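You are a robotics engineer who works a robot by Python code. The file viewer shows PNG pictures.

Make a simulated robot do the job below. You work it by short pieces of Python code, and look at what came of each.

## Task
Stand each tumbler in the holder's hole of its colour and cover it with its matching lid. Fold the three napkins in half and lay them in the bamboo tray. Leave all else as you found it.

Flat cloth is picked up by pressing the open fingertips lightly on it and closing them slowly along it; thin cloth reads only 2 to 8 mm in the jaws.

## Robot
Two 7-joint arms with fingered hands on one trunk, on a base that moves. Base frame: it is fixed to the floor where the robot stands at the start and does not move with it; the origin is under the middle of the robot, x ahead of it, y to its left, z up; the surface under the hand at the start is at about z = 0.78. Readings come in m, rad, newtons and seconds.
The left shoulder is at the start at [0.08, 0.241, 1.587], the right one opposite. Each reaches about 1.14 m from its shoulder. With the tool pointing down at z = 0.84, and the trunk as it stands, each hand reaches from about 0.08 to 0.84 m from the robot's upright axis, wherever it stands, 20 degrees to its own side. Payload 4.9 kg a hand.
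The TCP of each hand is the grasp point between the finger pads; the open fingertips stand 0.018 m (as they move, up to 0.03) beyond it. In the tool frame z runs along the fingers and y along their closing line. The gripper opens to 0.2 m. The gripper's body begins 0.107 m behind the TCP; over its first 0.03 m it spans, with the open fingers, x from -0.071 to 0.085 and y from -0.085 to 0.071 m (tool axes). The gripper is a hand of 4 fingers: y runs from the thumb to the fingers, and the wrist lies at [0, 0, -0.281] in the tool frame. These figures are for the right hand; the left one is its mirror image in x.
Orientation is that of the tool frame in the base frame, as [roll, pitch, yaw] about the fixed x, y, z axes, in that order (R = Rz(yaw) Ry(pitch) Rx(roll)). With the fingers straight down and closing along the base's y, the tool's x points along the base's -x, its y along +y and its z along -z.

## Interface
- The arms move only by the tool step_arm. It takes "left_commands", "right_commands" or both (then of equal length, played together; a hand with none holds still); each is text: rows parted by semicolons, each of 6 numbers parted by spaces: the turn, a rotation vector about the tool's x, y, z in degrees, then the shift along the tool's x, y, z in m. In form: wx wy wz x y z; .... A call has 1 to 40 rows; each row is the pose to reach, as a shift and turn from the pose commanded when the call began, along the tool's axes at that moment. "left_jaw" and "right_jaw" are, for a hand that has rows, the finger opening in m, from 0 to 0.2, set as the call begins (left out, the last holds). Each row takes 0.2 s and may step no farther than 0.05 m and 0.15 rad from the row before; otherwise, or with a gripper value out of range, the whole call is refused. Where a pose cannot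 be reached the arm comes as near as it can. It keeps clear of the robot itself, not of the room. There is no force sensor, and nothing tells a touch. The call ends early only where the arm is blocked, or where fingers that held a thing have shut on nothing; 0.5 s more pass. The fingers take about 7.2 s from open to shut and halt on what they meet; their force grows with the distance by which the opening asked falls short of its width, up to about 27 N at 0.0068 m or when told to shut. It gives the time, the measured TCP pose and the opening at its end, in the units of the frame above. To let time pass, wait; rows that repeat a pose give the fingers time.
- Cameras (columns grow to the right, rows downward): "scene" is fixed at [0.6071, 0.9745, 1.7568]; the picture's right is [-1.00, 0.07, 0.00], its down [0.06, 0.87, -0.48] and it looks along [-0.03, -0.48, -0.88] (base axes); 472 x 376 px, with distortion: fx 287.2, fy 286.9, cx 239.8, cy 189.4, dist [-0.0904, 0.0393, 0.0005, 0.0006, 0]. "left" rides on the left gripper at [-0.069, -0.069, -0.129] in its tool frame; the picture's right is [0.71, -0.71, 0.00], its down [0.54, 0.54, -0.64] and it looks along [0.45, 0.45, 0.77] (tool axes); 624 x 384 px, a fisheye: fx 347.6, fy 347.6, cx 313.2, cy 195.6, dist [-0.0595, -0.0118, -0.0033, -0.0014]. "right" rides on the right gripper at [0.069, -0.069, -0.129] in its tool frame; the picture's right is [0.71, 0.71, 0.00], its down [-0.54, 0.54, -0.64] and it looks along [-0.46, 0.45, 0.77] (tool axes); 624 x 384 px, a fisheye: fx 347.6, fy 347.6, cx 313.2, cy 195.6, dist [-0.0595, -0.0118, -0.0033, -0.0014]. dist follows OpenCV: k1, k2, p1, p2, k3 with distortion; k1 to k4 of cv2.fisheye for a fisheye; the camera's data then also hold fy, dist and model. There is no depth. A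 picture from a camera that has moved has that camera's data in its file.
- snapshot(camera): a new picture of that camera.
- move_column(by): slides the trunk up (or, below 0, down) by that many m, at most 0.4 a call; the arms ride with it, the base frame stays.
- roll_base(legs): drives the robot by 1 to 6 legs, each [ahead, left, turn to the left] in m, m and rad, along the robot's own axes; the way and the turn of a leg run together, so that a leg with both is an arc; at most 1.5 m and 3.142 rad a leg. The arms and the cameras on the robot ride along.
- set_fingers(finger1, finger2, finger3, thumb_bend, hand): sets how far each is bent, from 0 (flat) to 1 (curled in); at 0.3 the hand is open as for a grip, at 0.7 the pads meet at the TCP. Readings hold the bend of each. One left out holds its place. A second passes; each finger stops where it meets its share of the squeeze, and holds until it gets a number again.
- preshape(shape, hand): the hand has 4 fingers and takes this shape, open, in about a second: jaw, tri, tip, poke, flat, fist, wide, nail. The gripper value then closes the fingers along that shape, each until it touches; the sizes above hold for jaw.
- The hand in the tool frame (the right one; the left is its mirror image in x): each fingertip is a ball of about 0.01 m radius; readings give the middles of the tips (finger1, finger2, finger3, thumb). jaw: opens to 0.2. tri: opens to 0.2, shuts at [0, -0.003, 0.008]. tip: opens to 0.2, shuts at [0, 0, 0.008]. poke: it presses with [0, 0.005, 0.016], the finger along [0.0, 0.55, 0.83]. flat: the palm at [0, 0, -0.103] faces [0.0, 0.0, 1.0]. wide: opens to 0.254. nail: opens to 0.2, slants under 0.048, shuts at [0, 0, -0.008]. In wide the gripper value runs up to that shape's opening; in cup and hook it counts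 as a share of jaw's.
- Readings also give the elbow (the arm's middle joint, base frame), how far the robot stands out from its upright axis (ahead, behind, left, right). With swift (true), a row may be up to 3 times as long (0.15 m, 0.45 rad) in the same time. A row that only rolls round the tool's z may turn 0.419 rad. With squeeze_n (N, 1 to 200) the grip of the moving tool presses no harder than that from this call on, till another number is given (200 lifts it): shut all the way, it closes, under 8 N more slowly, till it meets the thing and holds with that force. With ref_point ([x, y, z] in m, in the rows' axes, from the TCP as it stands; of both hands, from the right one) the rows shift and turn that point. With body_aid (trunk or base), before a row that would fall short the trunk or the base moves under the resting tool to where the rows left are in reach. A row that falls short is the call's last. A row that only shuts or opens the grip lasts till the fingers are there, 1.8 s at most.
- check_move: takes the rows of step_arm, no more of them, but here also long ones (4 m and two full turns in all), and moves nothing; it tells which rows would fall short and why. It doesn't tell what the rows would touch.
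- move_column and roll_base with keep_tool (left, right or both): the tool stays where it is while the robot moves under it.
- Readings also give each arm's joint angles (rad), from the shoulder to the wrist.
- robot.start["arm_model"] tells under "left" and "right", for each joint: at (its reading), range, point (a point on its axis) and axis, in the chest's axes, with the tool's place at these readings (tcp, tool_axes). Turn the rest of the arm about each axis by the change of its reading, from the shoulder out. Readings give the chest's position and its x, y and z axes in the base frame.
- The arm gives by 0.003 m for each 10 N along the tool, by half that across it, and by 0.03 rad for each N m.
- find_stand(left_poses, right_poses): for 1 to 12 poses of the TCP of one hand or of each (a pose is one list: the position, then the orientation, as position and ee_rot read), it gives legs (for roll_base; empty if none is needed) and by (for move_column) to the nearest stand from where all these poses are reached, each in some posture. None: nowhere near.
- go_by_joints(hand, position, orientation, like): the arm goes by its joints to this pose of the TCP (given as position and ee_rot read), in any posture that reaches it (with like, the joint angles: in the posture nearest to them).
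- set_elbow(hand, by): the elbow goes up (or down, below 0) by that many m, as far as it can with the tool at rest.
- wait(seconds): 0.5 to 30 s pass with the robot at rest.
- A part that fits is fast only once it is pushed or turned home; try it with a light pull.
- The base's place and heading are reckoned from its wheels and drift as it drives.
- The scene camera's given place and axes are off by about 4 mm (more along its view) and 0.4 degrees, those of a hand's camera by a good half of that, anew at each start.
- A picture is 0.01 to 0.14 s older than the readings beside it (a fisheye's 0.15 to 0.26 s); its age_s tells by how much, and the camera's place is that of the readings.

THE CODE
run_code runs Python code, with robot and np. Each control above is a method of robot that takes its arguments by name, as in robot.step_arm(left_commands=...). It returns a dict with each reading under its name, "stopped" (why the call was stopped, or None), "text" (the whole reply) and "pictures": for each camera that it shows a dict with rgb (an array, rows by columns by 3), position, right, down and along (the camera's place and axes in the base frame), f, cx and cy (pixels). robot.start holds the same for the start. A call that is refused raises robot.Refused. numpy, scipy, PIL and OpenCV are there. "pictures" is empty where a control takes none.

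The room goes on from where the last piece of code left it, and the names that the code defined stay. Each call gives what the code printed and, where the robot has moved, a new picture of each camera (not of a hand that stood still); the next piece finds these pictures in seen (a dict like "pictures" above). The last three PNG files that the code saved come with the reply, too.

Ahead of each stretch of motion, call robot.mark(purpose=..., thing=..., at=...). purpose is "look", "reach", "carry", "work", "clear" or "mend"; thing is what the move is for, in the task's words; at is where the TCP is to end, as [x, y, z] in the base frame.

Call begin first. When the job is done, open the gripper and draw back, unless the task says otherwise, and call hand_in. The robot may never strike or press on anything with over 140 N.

Request:
begin()

```text
The code runs in /workdir/runs/start0.
clock: 0.0
left_position: [0.4599, 0.5476, 0.964]
left_ee_rot: [3.141, -0.002, 3.142]
left_opening: 0.1999
left_shape: jaw
left_bend: [0.3, 0.3, 0.3, 0.3]
left_fingertips: [[-0.1096, -0.0005, 0.0074], [-0.0006, 0.1099, 0.0083], [0.1097, -0.0004, 0.0085], [-0.0004, -0.11, 0.0085]]
left_joint angles: [-0.497, 0.651, 1.702, 1.827, -0.649, -1.696, 0.239]
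left_elbow: [0.334, 0.15, 1.228]
right_position: [0.5839, 0.0633, 1.0423]
right_ee_rot: [-3.14, -0.002, -3.142]
right_opening: 0.1999
right_shape: jaw
right_bend: [0.3, 0.3, 0.3, 0.3]
right_fingertips: [[0.1088, 0.0001, 0.008], [-0.0003, 0.1089, 0.0088], [-0.1092, 0.0004, 0.0078], [-0.0004, -0.1096, 0.0086]]
right_joint angles: [-1.236, 0.511, 0.953, 1.667, -0.443, -1.943, -1.396]
right_elbow: [0.191, -0.025, 1.209]
trunk travel left (down, up): [-0.605, 0.235]
robot x, y, heading: [0.0004, 0.0007, 0.002]
stands out: [0.7, 0.3, 0.67, 0.34]
chest position: [0.0056, 0.0026, 1.587]
chest axes: [[1.0, 0.0, -0.0036], [0.0, 1.0, -0.0017], [0.0036, 0.0017, 1.0]]
at 0 s; pictures: scene, right, left
```

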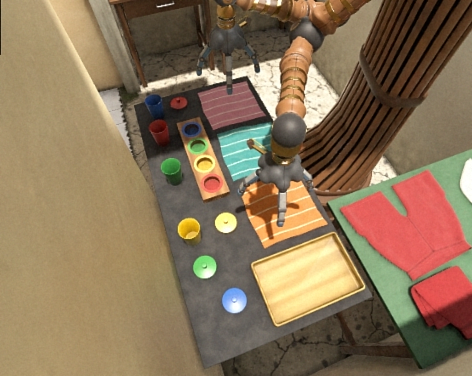

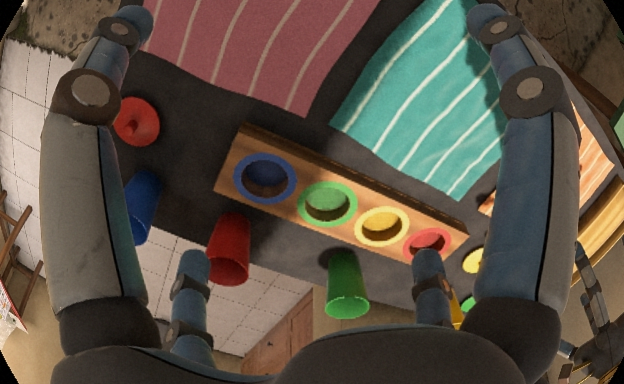

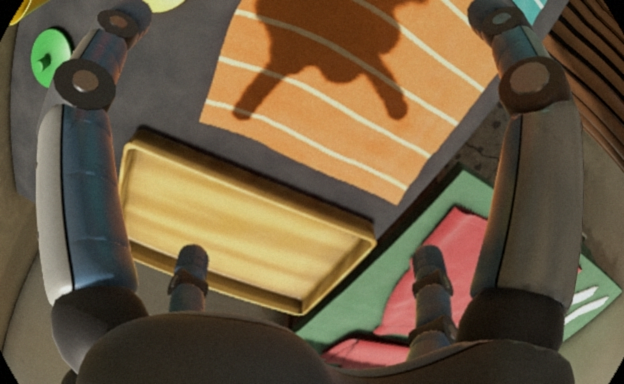

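```python
import cv2, json
from PIL import Image
S=robot.start
print(S.keys())
for k,v in S['pictures'].items():
    print(k,{a:(b if a!='rgb' else b.shape) for a,b in v.items()})
print(S['arm_model'])
def save(name,rgb,sc=3,box=None):
    im=Image.fromarray(rgb)
    if box: im=im.crop(box)
    im=im.resize((int(im.width*sc),int(im.height*sc)),Image.BICUBIC)
    im.save(name)
save('a.png',S['pictures']['scene']['rgb'],4.5,(120,60,390,376))
save('b.png',S['pictures']['right']['rgb'],2.5)
save('c.png',S['pictures']['left']['rgb'],2.5)
```

```text
dict_keys(['stopped', 'text', 'clock', 'left_position', 'left_ee_rot', 'left_opening', 'left_shape', 'left_bend', 'left_fingertips', 'left_joint angles', 'left_elbow', 'right_position', 'right_ee_rot', 'right_opening', 'right_shape', 'right_bend', 'right_fingertips', 'right_joint angles', 'right_elbow', 'trunk travel left (down, up)', 'robot x, y, heading', 'stands out', 'chest position', 'chest axes', 'pictures', 'arm_model'])
scene {'position': array([0.6071, 0.9745, 1.7568]), 'right': array([-0.9977,  0.0679,  0.    ]), 'down': array([ 0.0595,  0.8744, -0.4815]), 'along': array([-0.0327, -0.4804, -0.8764]), 'f': 287.2, 'cx': 239.8, 'cy': 189.4, 'fy': 286.9, 'dist': array([-0.0904,  0.0393,  0.0005,  0.0006,  0.    ]), 'model': 'radial', 'age_s': 0.077, 'rgb': (376, 472, 3)}
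right {'position': array([ 0.5145, -0.0054,  1.1711]), 'right': array([-7.078e-01,  7.064e-01,  2.000e-04]), 'down': array([0.5413, 0.5423, 0.6426]), 'along': array([ 0.4538,  0.4549, -0.7662]), 'f': 347.6, 'cx': 313.2, 'cy': 195.6, 'fy': 347.6, 'dist': array([-0.0595, -0.0118, -0.0033, -0.0014]), 'model': 'fisheye', 'age_s': 0.226, 'rgb': (384, 624, 3)}
left {'position': array([0.5298, 0.48  , 1.0928]), 'right': array([-7.067e-01, -7.075e-01,  4.000e-04]), 'down': array([-0.5409,  0.5408,  0.6441]), 'along': array([-0.4558,  0.455 , -0.765 ]), 'f': 347.6, 'cx': 313.2, 'cy': 195.6, 'fy': 347.6, 'dist': array([-0.0595, -0.0118, -0.0033, -0.0014]), 'model': 'fisheye', 'age_s': 0.173, 'rgb': (384, 624, 3)}
{'left': {'at': [-0.49812, 0.65048, 1.70135, 1.82823, -0.64856, -1.69594, 0.23859], 'range': [[-1.8675, 1.8675], [-1.15192, 2.16421], [-2.56563, 2.56563], [0.03491, 2.56563], [-2.86234, 2.86234], [-2.00713, 2.00713], [-3.00197, 3.00197]], 'point': [[0.074, 0.2381, 0.1111], [0.0744, 0.2383, 0.0008], [0.1461, 0.1997, -0.1058], [0.3294, 0.1476, -0.3576], [0.3858, 0.2731, -0.3732], [0.4515, 0.5436, -0.337], [0.4519, 0.5438, -0.407]], 'axis': [[-0.0036, -0.0017, 1.0], [-0.4777, -0.8785, -0.0032], [-0.5349, 0.288, 0.7943], [0.7532, -0.2635, 0.6027], [-0.2341, -0.9636, -0.1287], [0.9716, -0.2367, 0.0046], [-0.0055, -0.0028, 1.0]], 'slides': [False, False, False, False, False, False, False], 'tcp': [0.453, 0.5444, -0.6177], 'tool_axes': [[-1.0, 0.0003, -0.0055], [0.0003, 1.0, 0.0028], [0.0055, 0.0028, -1.0]]}, 'right': {'at': [-1.23552, 0.51191, 0.95382, 1.66731, -0.44401, -1.94308, -1.39557], 'range': [[-1.8675, 1.8675], [-1.15192, 2.16421], [-2.56563, 2.56563], [0.03491, 2.56563], [-2.86234, 2.86234], [-2.00713, 2.00713], [-3.00197, 3.00197]], 'point': [[0.074, -0.2438, 0.1103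], [0.0744, -0.2436, 0.0], [0.0964, -0.1813, -0.1168], [0.1865, -0.0275, -0.3774], [0.3179, 0.0139, -0.3633], [0.5747, 0.0593, -0.2595], [0.5752, 0.0594, -0.3295]], 'axis': [[0.0036, 0.0017, -1.0], [0.9443, -0.329, 0.0028], [0.1643, 0.464, -0.8704], [0.3139, -0.8612, -0.3999], [0.915, 0.1619, 0.3696], [0.1745, -0.9847, -0.0008], [0.0061, 0.0019, -1.0]], 'slides': [False, False, False, False, False, False, False], 'tcp': [0.5765, 0.0598, -0.5402], 'tool_axes': [[-1.0, -0.0002, -0.0061], [-0.0002, 1.0, 0.0019], [0.0061, 0.0019, -1.0]]}}
at 0 s; pictures: a.png, b.png, c.png
```

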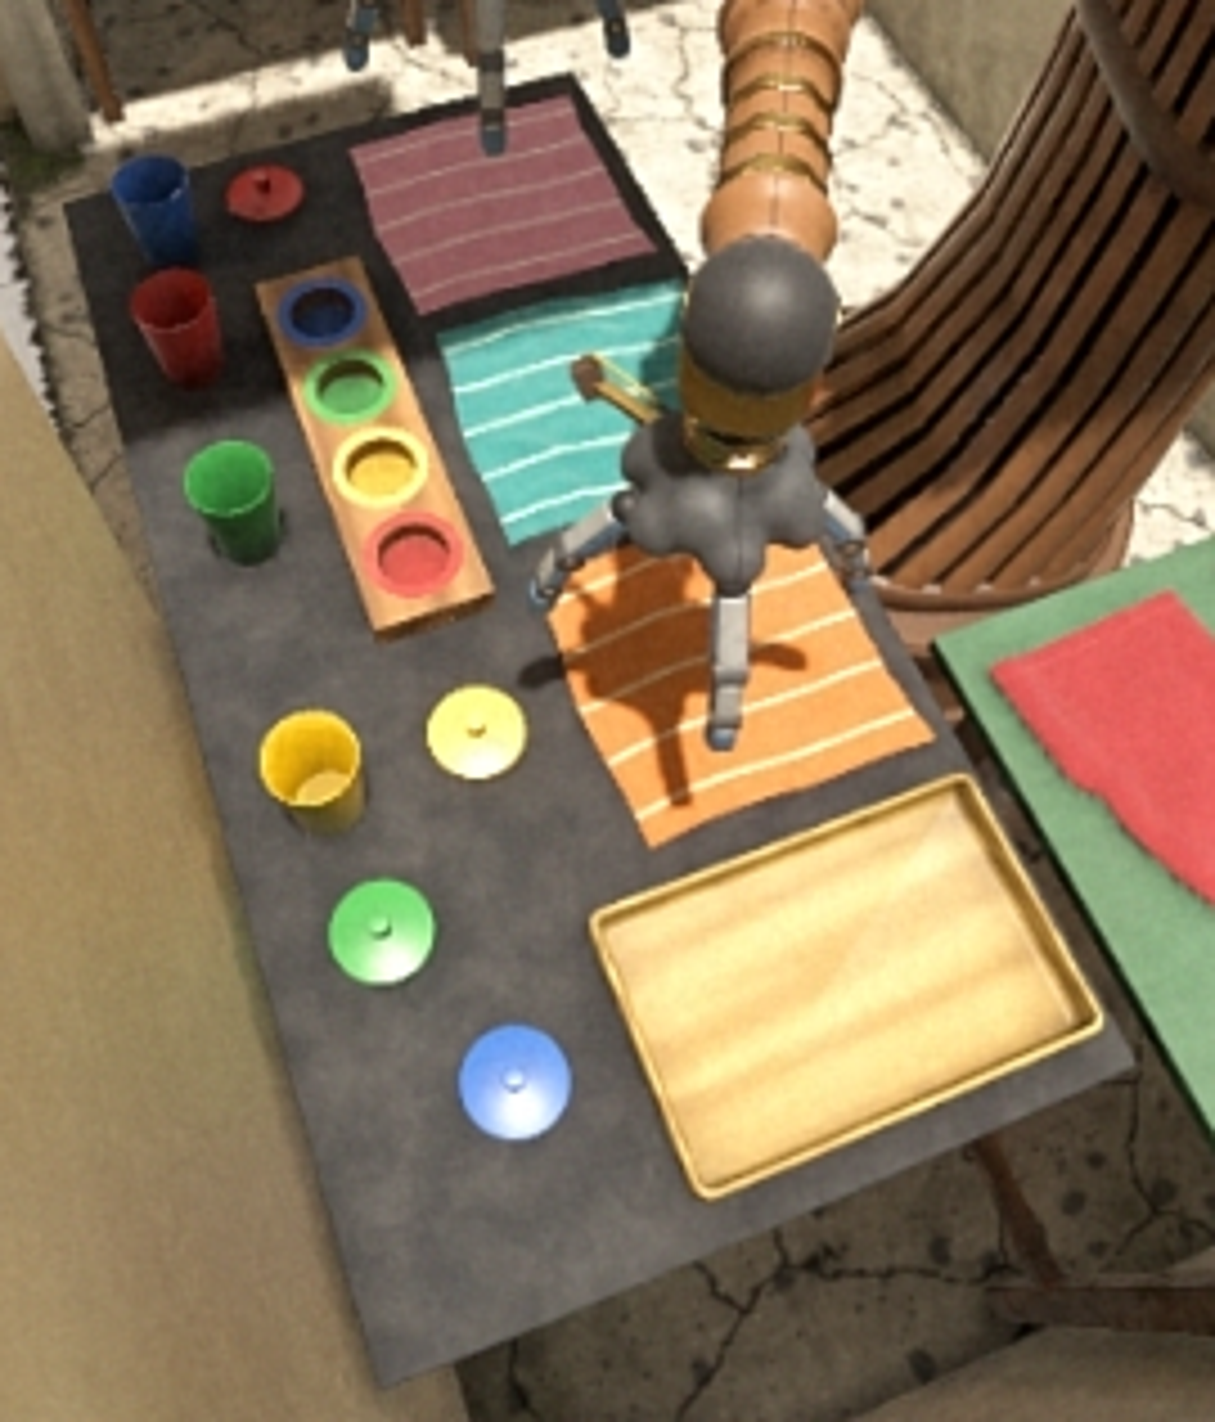

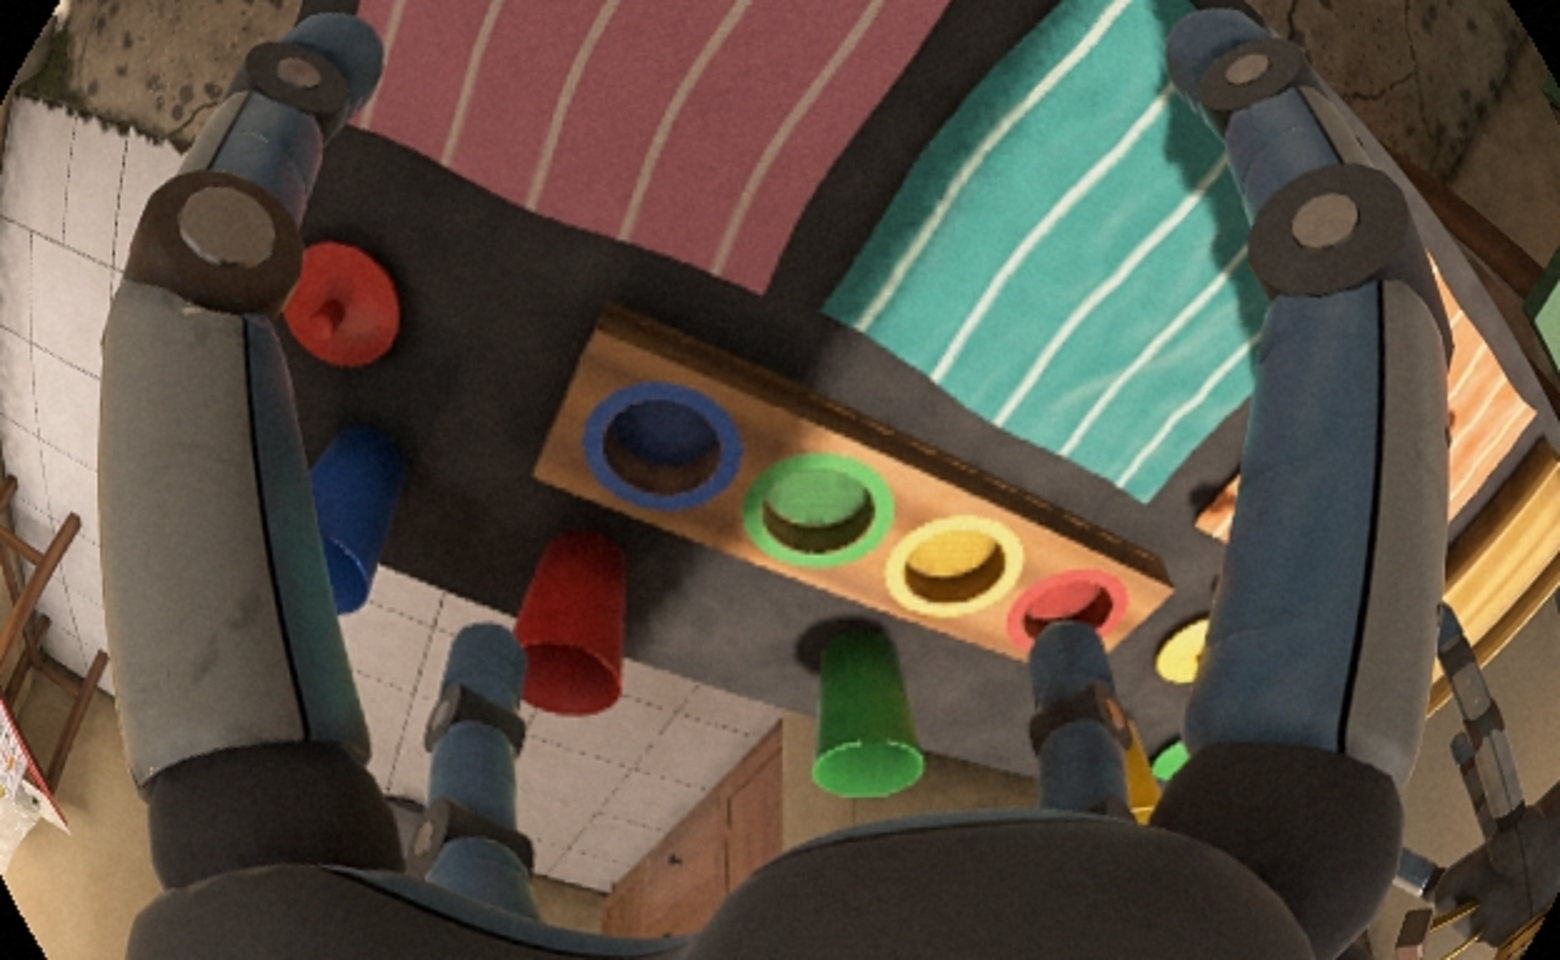

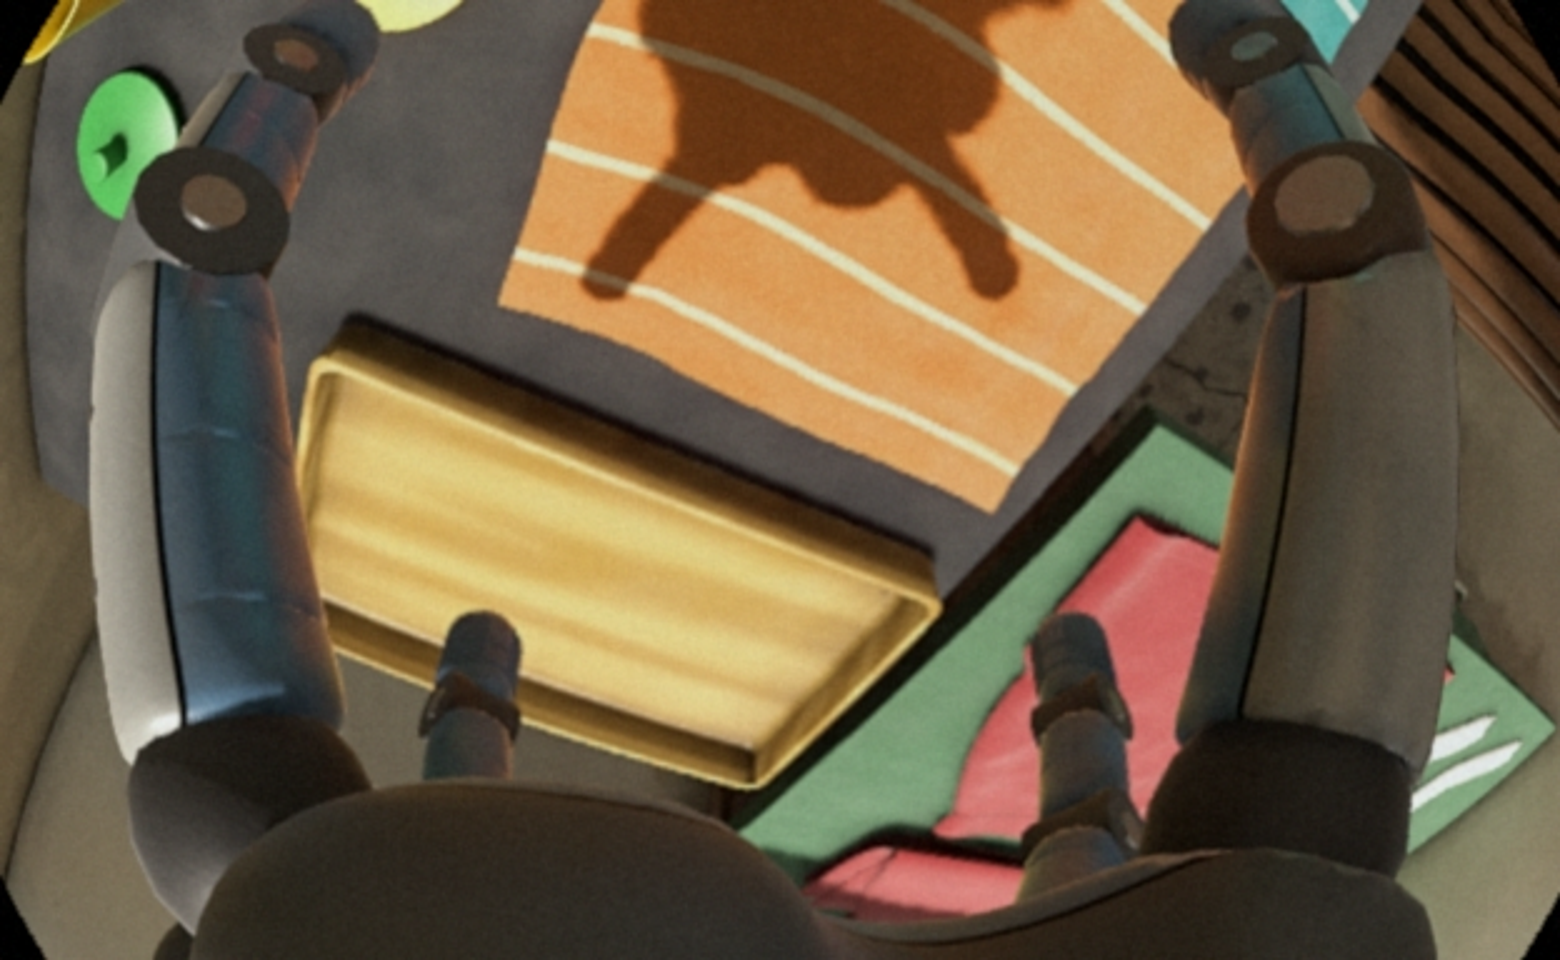

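```python
from scipy.spatial.transform import Rotation as Rot
from scipy.optimize import least_squares
np.set_printoptions(precision=4,suppress=True)
def KD(c):
    K=np.array([[c['f'],0,c['cx']],[0,c.get('fy',c['f']),c['cy']],[0,0,1.]]); return K,np.array(c['dist'],float)
def Rc(c):
    M=np.array([c['right'],c['down'],c['along']],float).T
    U,_,V=np.linalg.svd(M); return U@V
def ray(c,uv):
    K,D=KD(c); p=np.array(uv,float).reshape(-1,1,2)
    if c['model']=='fisheye':
        xd=(p[:,0,0]-K[0,2])/K[0,0]; yd=(p[:,0,1]-K[1,2])/K[1,1]; td=np.hypot(xd,yd)+1e-12; t=td.copy()
        for _ in range(30):
            f=t*(1+D[0]*t**2+D[1]*t**4+D[2]*t**6+D[3]*t**8)-td
            t=t-f/(1+3*D[0]*t**2+5*D[1]*t**4+7*D[2]*t**6+9*D[3]*t**8)
        d=np.c_[np.sin(t)*xd/td,np.sin(t)*yd/td,np.cos(t)]
    else:
        n=cv2.undistortPointsIter(p,K,D,None,None,(3,100,1e-9)).reshape(-1,2); d=np.c_[n,np.ones(len(n))]
    d=d@Rc(c).T; d/=np.linalg.norm(d,axis=1)[:,None]
    return d[0] if np.ndim(uv)==1 else d
def proj(c,P):
    K,D=KD(c); Q=(np.array(P,float).reshape(-1,3)-c['position'])@Rc(c)
    if c['model']=='fisheye':
        r=np.hypot(Q[:,0],Q[:,1])+1e-12; t=np.arctan2(r,Q[:,2]); tt=np.minimum(t,1.3)
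        td=tt*(1+D[0]*tt**2+D[1]*tt**4+D[2]*tt**6+D[3]*tt**8)+(t-tt)
        x=Q[:,0]/r*td; y=Q[:,1]/r*td
    else:
        a=Q[:,0]/Q[:,2]; b=Q[:,1]/Q[:,2]; r2=a*a+b*b; k=1+D[0]*r2+D[1]*r2**2+D[4]*r2**3
        x=a*k+2*D[2]*a*b+D[3]*(r2+2*a*a); y=b*k+D[2]*(r2+2*b*b)+2*D[3]*a*b
    o=np.c_[K[0,0]*x+K[0,2],K[1,1]*y+K[1,2]]
    return o[0] if np.ndim(P)==1 else o
def onz(c,uv,z):
    d=ray(c,uv); t=(z-c['position'][2])/d[...,2]; return c['position']+d*np.array(t)[...,None]
def tri(*obs):
    A=np.zeros((3,3));b=np.zeros(3)
    for c,uv in obs:
        d=ray(c,uv); M=np.eye(3)-np.outer(d,d); A+=M; b+=M@c['position']
    P=np.linalg.solve(A,b)
    return P,[float(np.round(np.linalg.norm(np.cross(P-c['position'],ray(c,uv)))*1000,1)) for c,uv in obs]
def ortho(c,z,x0,x1,y0,y1,res=0.001,grid=0.05,name=None):
    # picture: up = +x, left = +y
    xs=np.arange(x1,x0,-res); ys=np.arange(y1,y0,-res)
    Y,X=np.meshgrid(ys,xs); uv=proj(c,np.c_[X.ravel(),Y.ravel(),np.full(X.size,z)]).astype(np.float32)
    im=cv2.remap(c['rgb'],uv[:,0].reshape(X.shape),uv[:,1].reshape(X.shape),cv2.INTER_CUBIC)
    im=np.ascontiguousarray(im)
    if grid:
        ov=im.copy()
        for x in np.arange(np.ceil(x0/grid)*grid,x1,grid):
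            r=int(round((x1-x)/res)); cv2.line(ov,(0,r),(im.shape[1],r),(255,255,255),1); cv2.putText(im,'%.2f'%x,(2,r-2),0,0.45,(0,255,255),1);cv2.putText(ov,'%.2f'%x,(2,r-2),0,0.45,(0,255,255),1)
        for y in np.arange(np.ceil(y0/grid)*grid,y1,grid):
            q=int(round((y1-y)/res)); cv2.line(ov,(q,0),(q,im.shape[0]),(255,255,255),1); cv2.putText(im,'%.2f'%y,(q+2,12),0,0.45,(0,255,255),1);cv2.putText(ov,'%.2f'%y,(q+2,12),0,0.45,(0,255,255),1)
        im=cv2.addWeighted(im,0.7,ov,0.3,0)
    if name: Image.fromarray(im).save(name)
    return im
sc0,r0,l0=[S['pictures'][k] for k in('scene','right','left')]
def A(u,v): return ((u+.5)/4.5-.5+120,(v+.5)/4.5-.5+60)
def B(u,v): return ((u+.5)/2.5-.5,(v+.5)/2.5-.5)
pts={'purple c':(A(421,316),B(764,294)),'teal c1':(A(440,334),B(823,312)),'teal c2':(A(511,545),B(1147,503)),
'hold far R':(A(255,284),B(535,475)),'hold near R':(A(358,258),B(598,328)),'hold near L':(A(493,592),B(1172,592)),
'blue hole':(A(322,312),B(662,445)),'green hole':(A(350,387),B(818,510)),'yel hole':(A(380,466),B(955,566)),'red hole':(A(414,553),B(1067,612)),
'green rim':(A(229,481),B(868,768)),'red rim':(A(173,303),B(567,680)),'red knob':(A(264,180),B(325,322))}
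for k,(a,b) in pts.items(): print(k,*tri((sc0,a),(r0,b)))
pts={'or c1':(A(652,848),B(499,303)),'or c2':(A(935,739),B(994,513)),'tray1':(A(594,920),B(318,364)),'tray2':(A(966,777),B(938,605)),'tray3':(A(1100,1022),B(758,786)),'green knob':(A(381,927),B(105,160))}
for k,(a,b) in pts.items(): print(k,*tri((sc0,a),(l0,b)))
ortho(sc0,0.78,0.1,1.05,-0.3,1.15,0.001,name='a.png')
ortho(r0,0.78,0.3,1.05,-0.3,0.7,0.0008,name='b.png')
ortho(l0,0.78,0.1,0.9,0.2,1.15,0.0008,name='c.png');
```

```text
purple c [0.6658 0.1299 0.7764] [1.9, 1.9]
teal c1 [0.6489 0.157  0.7807] [0.5, 0.5]
teal c2 [0.5917 0.3988 0.7802] [2.5, 2.5]
hold far R [0.824  0.1047 0.8068] [2.7, 2.7]
hold near R [0.7251 0.0746 0.8038] [1.6, 1.6]
hold near L [0.6106 0.4588 0.8066] [1.5, 1.5]
blue hole [0.758  0.1437 0.8053] [2.7, 2.7]
green hole [0.7306 0.2356 0.8055] [2.5, 2.5]
yel hole [0.7028 0.3262 0.8068] [3.0, 3.0]
red hole [0.675  0.417  0.8067] [2.4, 2.4]
green rim [0.8213 0.3777 0.8735] [1.9, 1.9]
red rim [0.882  0.1834 0.8749] [1.9, 1.9]
red knob [ 0.8246 -0.0439  0.8024] [0.3, 0.3]
or c1 [0.5004 0.6787 0.7792] [0.2, 0.2]
or c2 [0.2587 0.604  0.7785] [0.5, 0.5]
tray1 [0.5519 0.7395 0.8099] [0.0, 0.0]
tray2 [0.2518 0.6487 0.8067] [0.6, 0.6]
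tray3 [0.1928 0.8406 0.8052] [0.4, 0.4]
green knob [0.7095 0.7322 0.8016] [0.2, 0.2]
at 0 s; pictures: a.png, b.png, c.png
```

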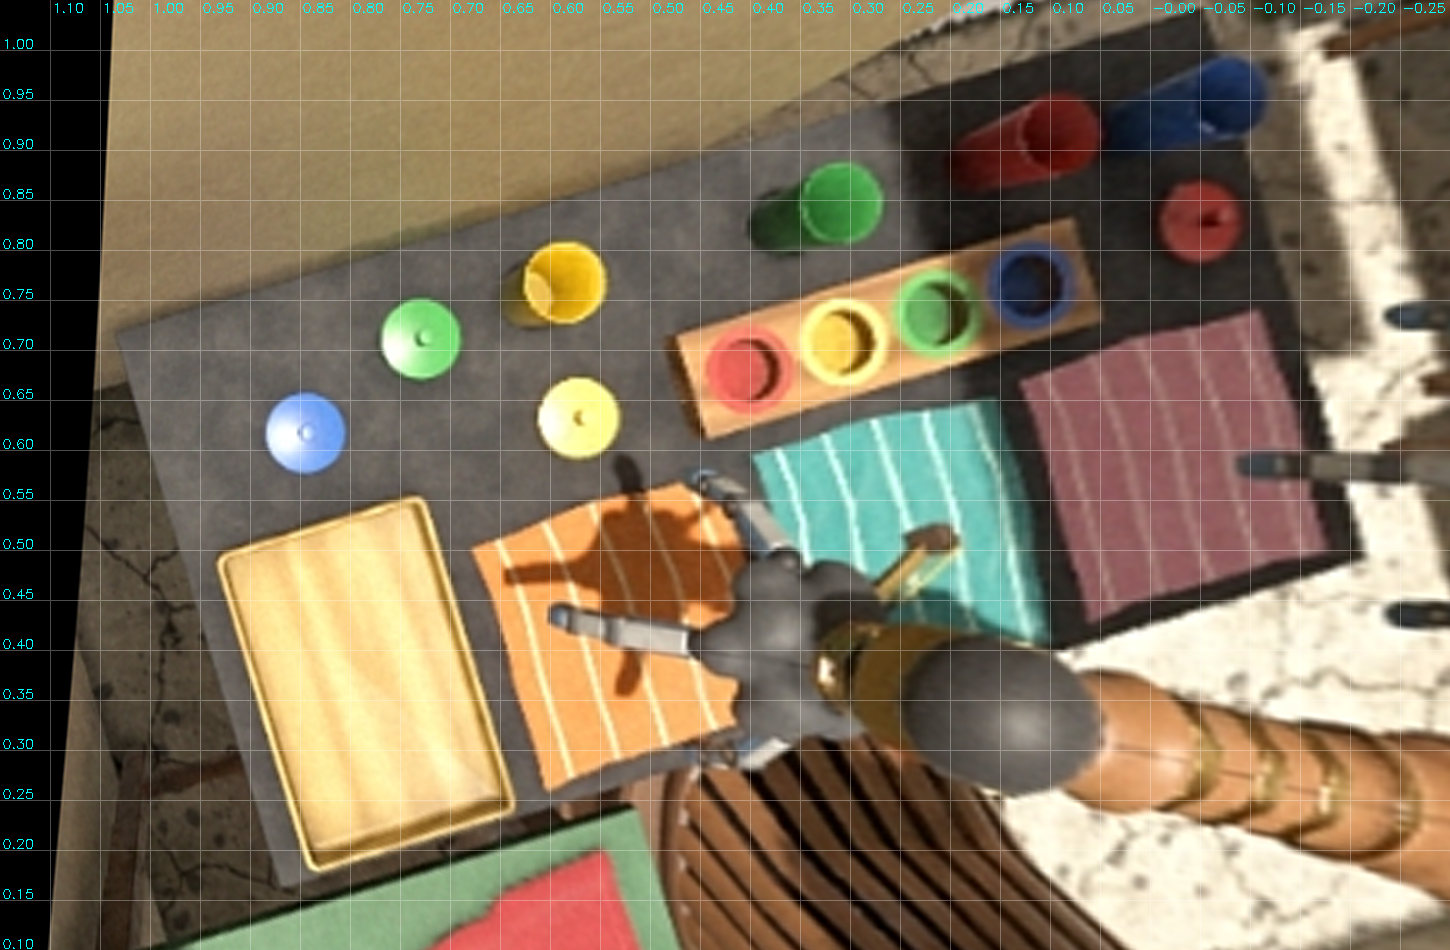

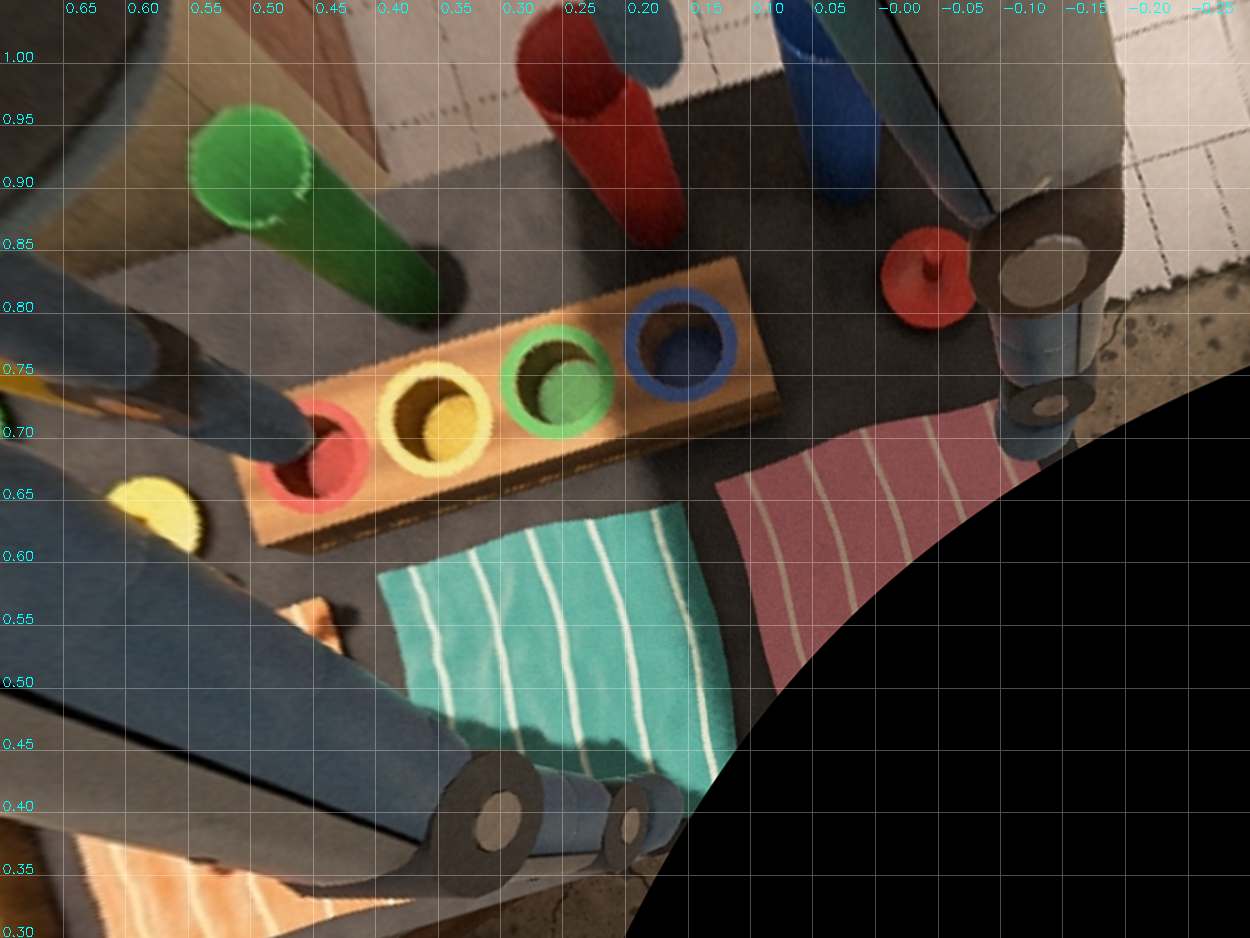

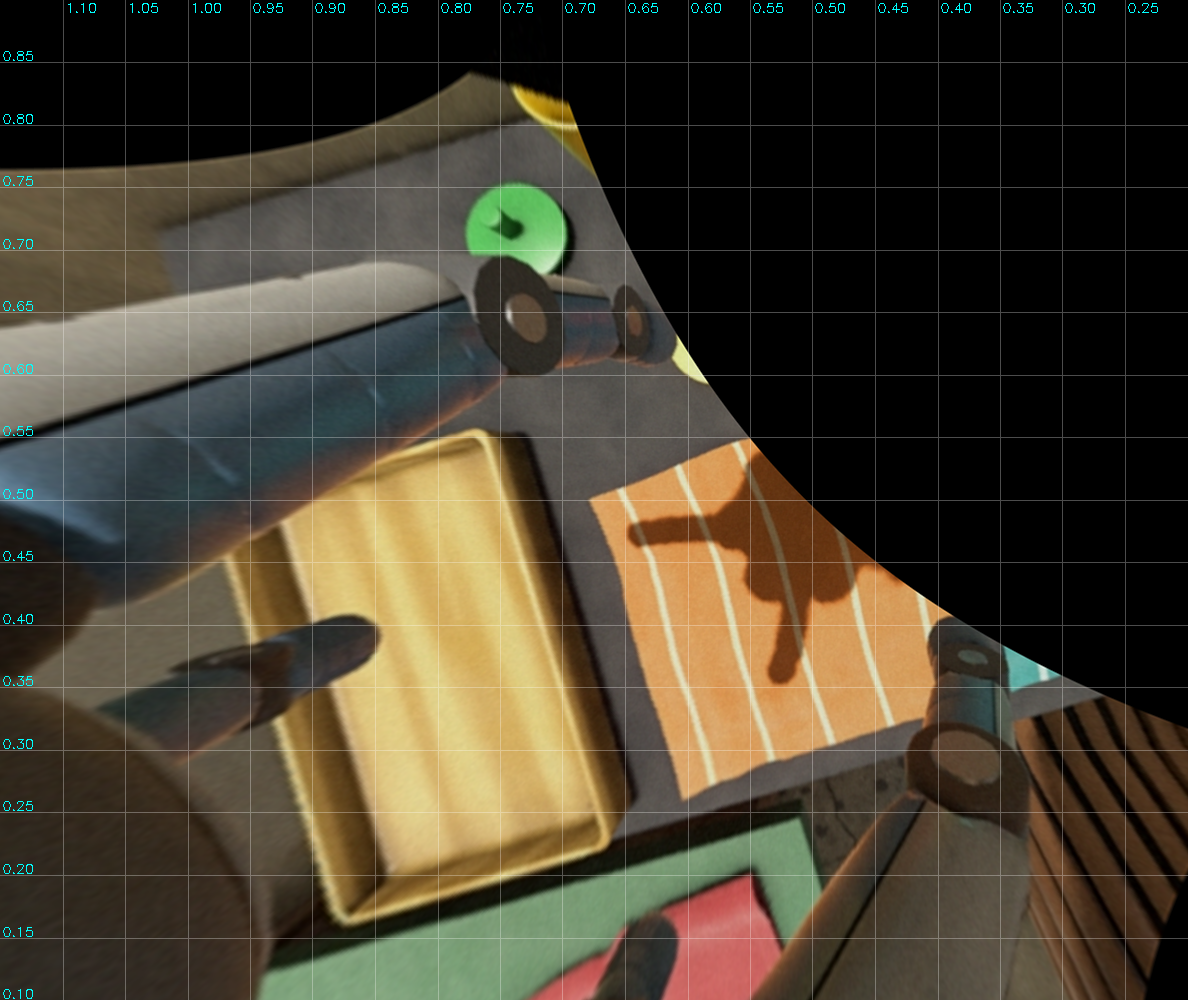

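```python
TH=np.radians(16.7); U=np.array([np.cos(TH),np.sin(TH),0]); V=np.array([-np.sin(TH),np.cos(TH),0]); Z=np.array([0,0,1.])
def uv_(P): P=np.array(P); return np.array([P@U,P@V,P[2]])
def W(u,v,z): return u*U+v*V+z*Z
for n,p in {'wall bottom a':A(432,1368),'wall bottom b':A(466,1420),'wall c':A(45,415),'wall d':A(120,530),'wall e':A(2,305)}.items(): print(n,uv_(onz(sc0,p,0)))
for n,p in {'far L':A(385,1390),'far R':A(65,207),'near R':A(572,73),'near L':A(1137,1068)}.items(): print(n,uv_(onz(sc0,p,0.779)))
P,e=tri((sc0,A(933,642)),(l0,B(1157,423))); print('green table corner',uv_(P),e)
P,e=tri((sc0,A(1172,591)),(l0,B(1140,517))); print('red cloth corner',uv_(P),e)
# wall corner: vertical edge
for p in [B(783,720),B(783,850)]:
    d=ray(r0,p); print('r az',np.degrees(np.arctan2(d[1],d[0])))
for p in [(0,0),(40,0),(55,30),(100,95),(120,130),(133,160)]:
    d=ray(sc0,p); print(p,'s az',np.degrees(np.arctan2(d[1],d[0])))
save('a.png',sc0['rgb'],3)
save('b.png',r0['rgb'],5,(100,80,400,340))
save('c.png',l0['rgb'],10,(0,0,100,110))
```

```text
wall bottom a [1.0179 0.8062 0.    ]
wall bottom b [0.998  0.8715 0.    ]
wall c [ 1.1951 -0.748  -0.    ]
wall d [ 1.1191 -0.4748  0.    ]
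wall e [ 1.2283 -1.023   0.    ]
far L [0.9818 0.7868 0.779 ]
far R [ 0.9821 -0.3447  0.779 ]
near R [ 0.4093 -0.3456  0.779 ]
near L [0.4063 0.7884 0.779 ]
green table corner [0.3754 0.4221 0.7696] [0.6, 0.6]
red cloth corner [0.2357 0.4827 0.7657] [73.8, 73.8]
r az 45.005250043239904
r az 45.00896702625043
(0, 0) s az -54.97496164667458
(40, 0) s az -59.96379127176798
(55, 30) s az -59.6345842572027
(100, 95) s az -61.11199518586523
(120, 130) s az -61.34960311918978
(133, 160) s az -60.531304621754416
at 0 s; pictures: a.png, b.png, c.png
```

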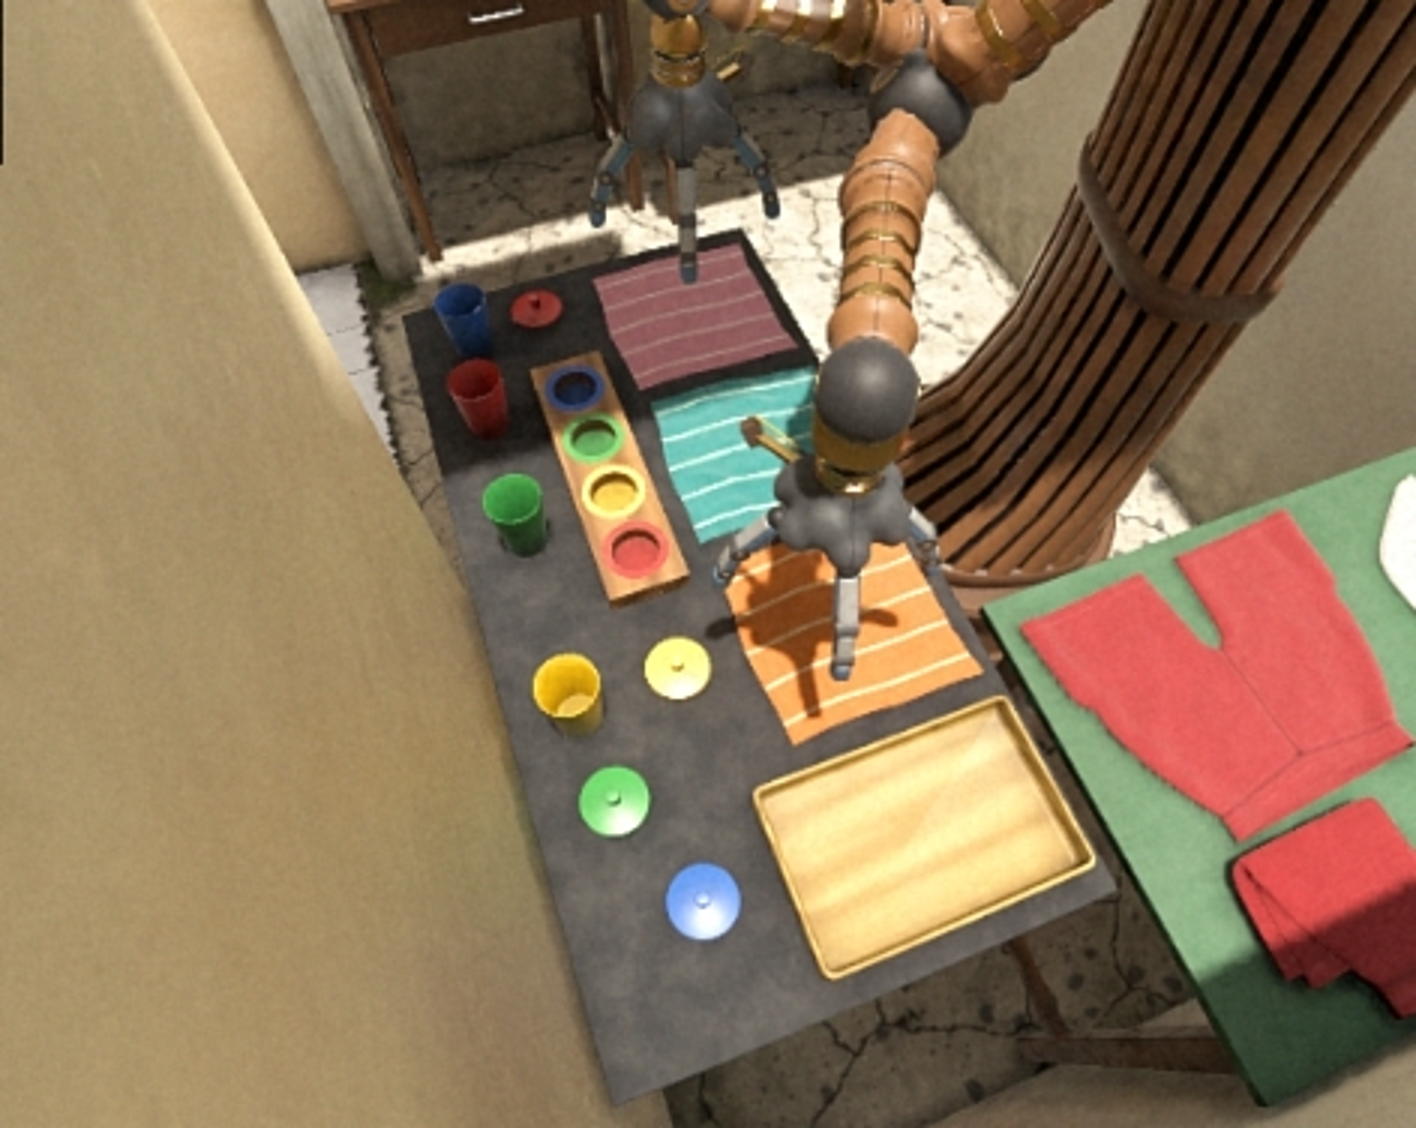

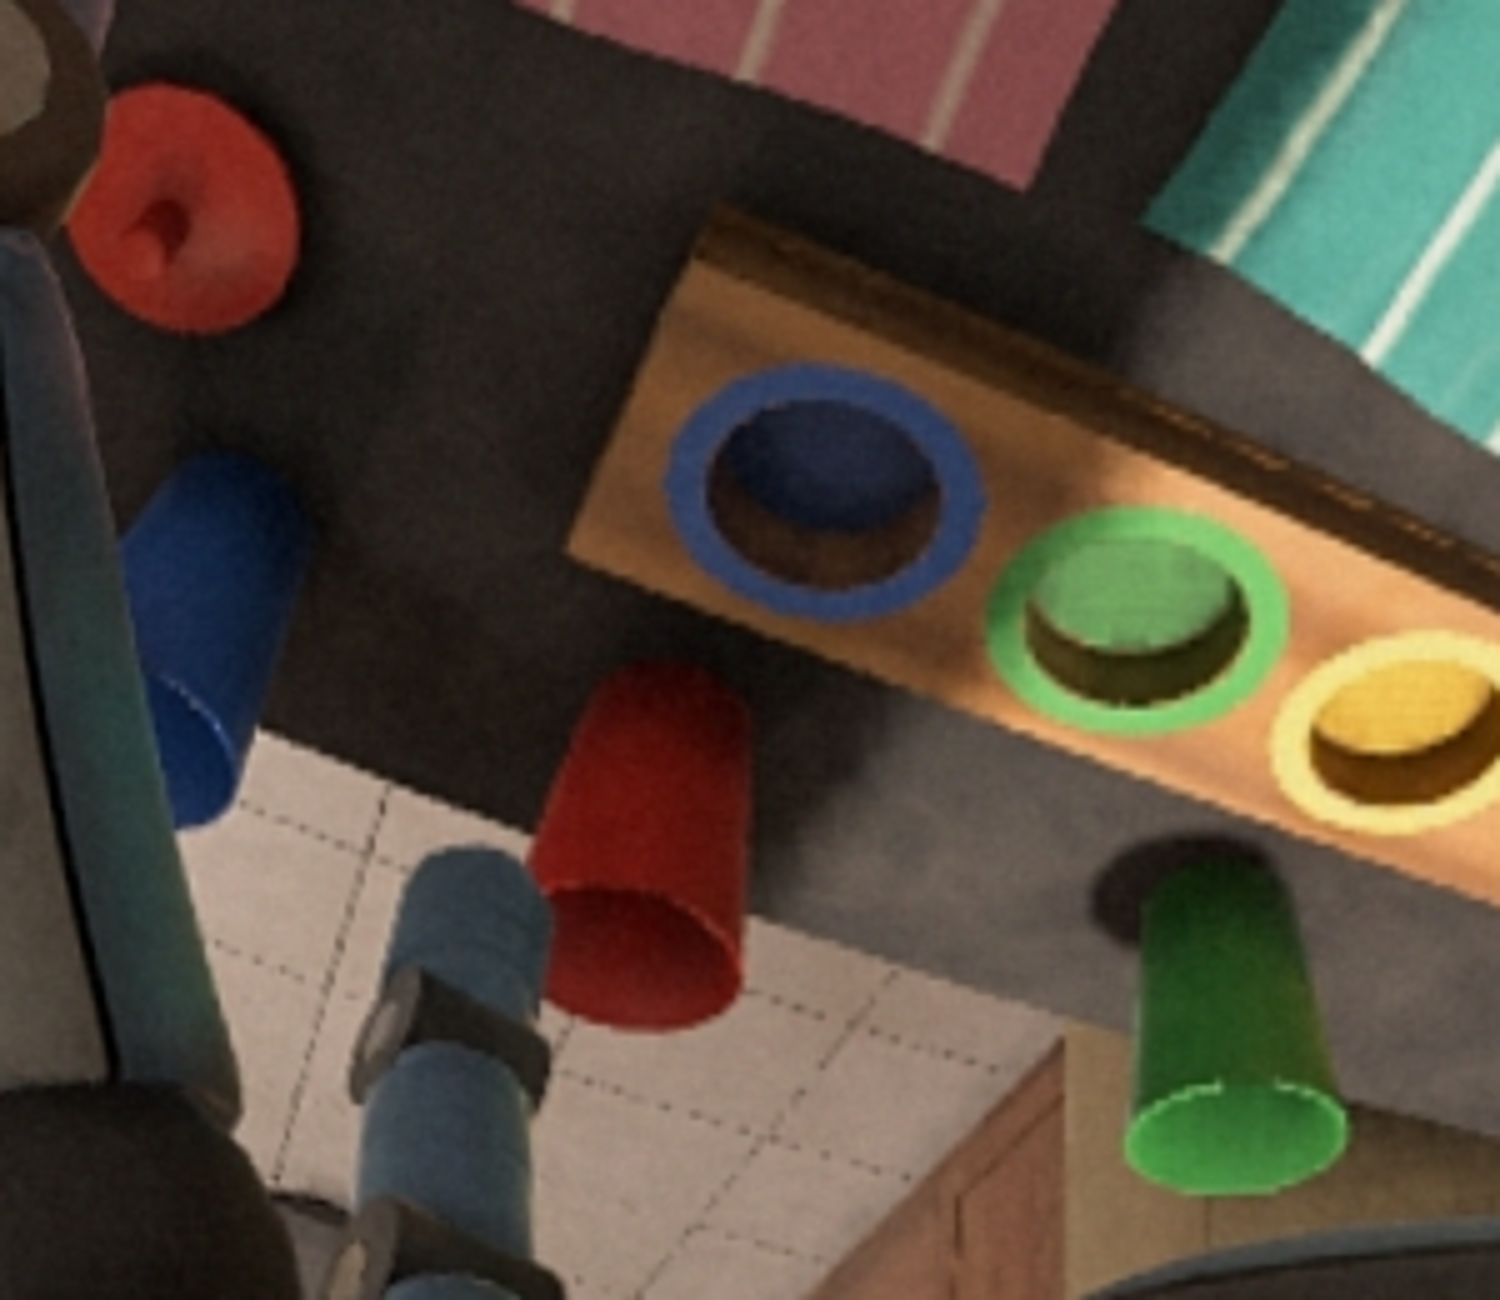

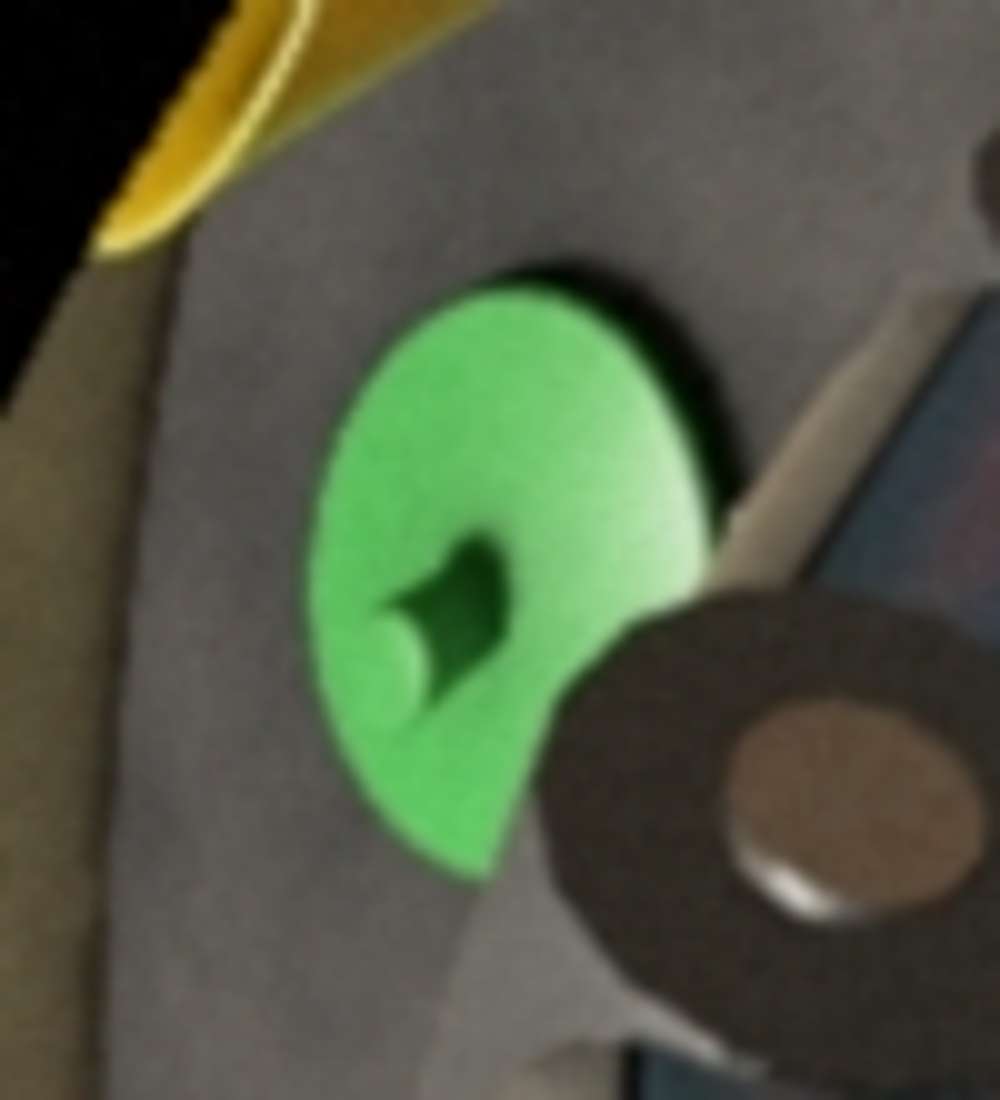

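```python
def orthoT(c,z,u0,u1,v0,v1,res=0.001,grid=0.05,name=None):
    us=np.arange(u1,u0,-res); vs=np.arange(v1,v0,-res)
    Y,X=np.meshgrid(vs,us); P=X.reshape(-1,1)*U+Y.reshape(-1,1)*V+z*Z; uv=proj(c,P).astype(np.float32)
    im=np.ascontiguousarray(cv2.remap(c['rgb'],uv[:,0].reshape(X.shape),uv[:,1].reshape(X.shape),cv2.INTER_CUBIC))
    if grid:
        ov=im.copy()
        for x in np.arange(np.ceil(u0/grid)*grid,u1,grid):
            r=int(round((u1-x)/res)); cv2.line(ov,(0,r),(im.shape[1],r),(255,255,255),1)
            for o in(im,ov): cv2.putText(o,'%.2f'%x,(2,r-2),0,0.42,(0,255,255),1)
        for y in np.arange(np.ceil(v0/grid)*grid,v1,grid):
            q=int(round((v1-y)/res)); cv2.line(ov,(q,0),(q,im.shape[0]),(255,255,255),1)
            for o in(im,ov): cv2.putText(o,'%.2f'%y,(q+2,12),0,0.42,(0,255,255),1)
        im=cv2.addWeighted(im,0.72,ov,0.28,0)
    if name: Image.fromarray(im).save(name)
    return im
orthoT(sc0,0.0,-0.8,1.3,-1.3,1.3,0.002,0.1,'a.png')
orthoT(sc0,0.779,0.3,1.05,-0.4,0.85,0.0008,0.05,'b.png')
AM=S['arm_model']
def fk(h,q,full=False):
    m=AM[h]; R=np.eye(3); t=np.zeros(3); pts=[]; ax=[]
    for i in range(7):
        p=np.array(m['point'][i]); a=np.array(m['axis'][i],float); a/=np.linalg.norm(a)
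        pts.append(R@p+t); ax.append(R@a)
        Ri=Rot.from_rotvec(a*(q[i]-m['at'][i])).as_matrix()
        t=R@(p-Ri@p)+t; R=R@Ri
    P=R@np.array(m['tcp'])+t; Rt=R@np.array(m['tool_axes']).T
    return (P,Rt,np.array(pts),np.array(ax)) if full else (P,Rt)
for h in('left','right'):
    P,Rt,pts,ax=fk(h,np.zeros(7),True); print(h,P); print(pts); print(ax); print(Rt)
```

```text
left [ 0.0785  0.2402 -1.1399]
[[ 0.074   0.2381  0.1111]
 [ 0.0744  0.2383  0.0008]
 [ 0.0748  0.2385 -0.1333]
 [ 0.1173  0.239  -0.4462]
 [ 0.0764  0.2392 -0.5785]
 [ 0.0775  0.2397 -0.8592]
 [ 0.0777  0.2398 -0.9292]]
[[-0.0036 -0.0017  1.    ]
 [ 0.0001 -1.     -0.0017]
 [-0.0037 -0.0017  1.    ]
 [ 0.0001 -1.     -0.0017]
 [-0.0036 -0.0017  1.    ]
 [ 0.0001 -1.     -0.0017]
 [-0.0037 -0.0016  1.    ]]
[[-0.0002  1.      0.0037]
 [ 1.      0.0002  0.0016]
 [ 0.0016  0.0037 -1.    ]]
right [ 0.0785 -0.2417 -1.1407]
[[ 0.074  -0.2438  0.1103]
 [ 0.0744 -0.2436  0.    ]
 [ 0.0749 -0.2433 -0.1342]
 [ 0.1174 -0.2428 -0.4471]
 [ 0.0764 -0.2426 -0.5793]
 [ 0.0774 -0.2421 -0.86  ]
 [ 0.0777 -0.242  -0.93  ]]
[[ 0.0036  0.0017 -1.    ]
 [ 0.     -1.     -0.0017]
 [ 0.0036  0.0017 -1.    ]
 [ 0.0001 -1.     -0.0017]
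 [ 0.0035  0.0017 -1.    ]
 [ 0.0001 -1.     -0.0017]
 [ 0.0035  0.0017 -1.    ]]
[[-0.0001  1.      0.0035]
 [ 1.      0.0001  0.0017]
 [ 0.0017  0.0035 -1.    ]]
at 0 s; pictures: a.png, b.png
```

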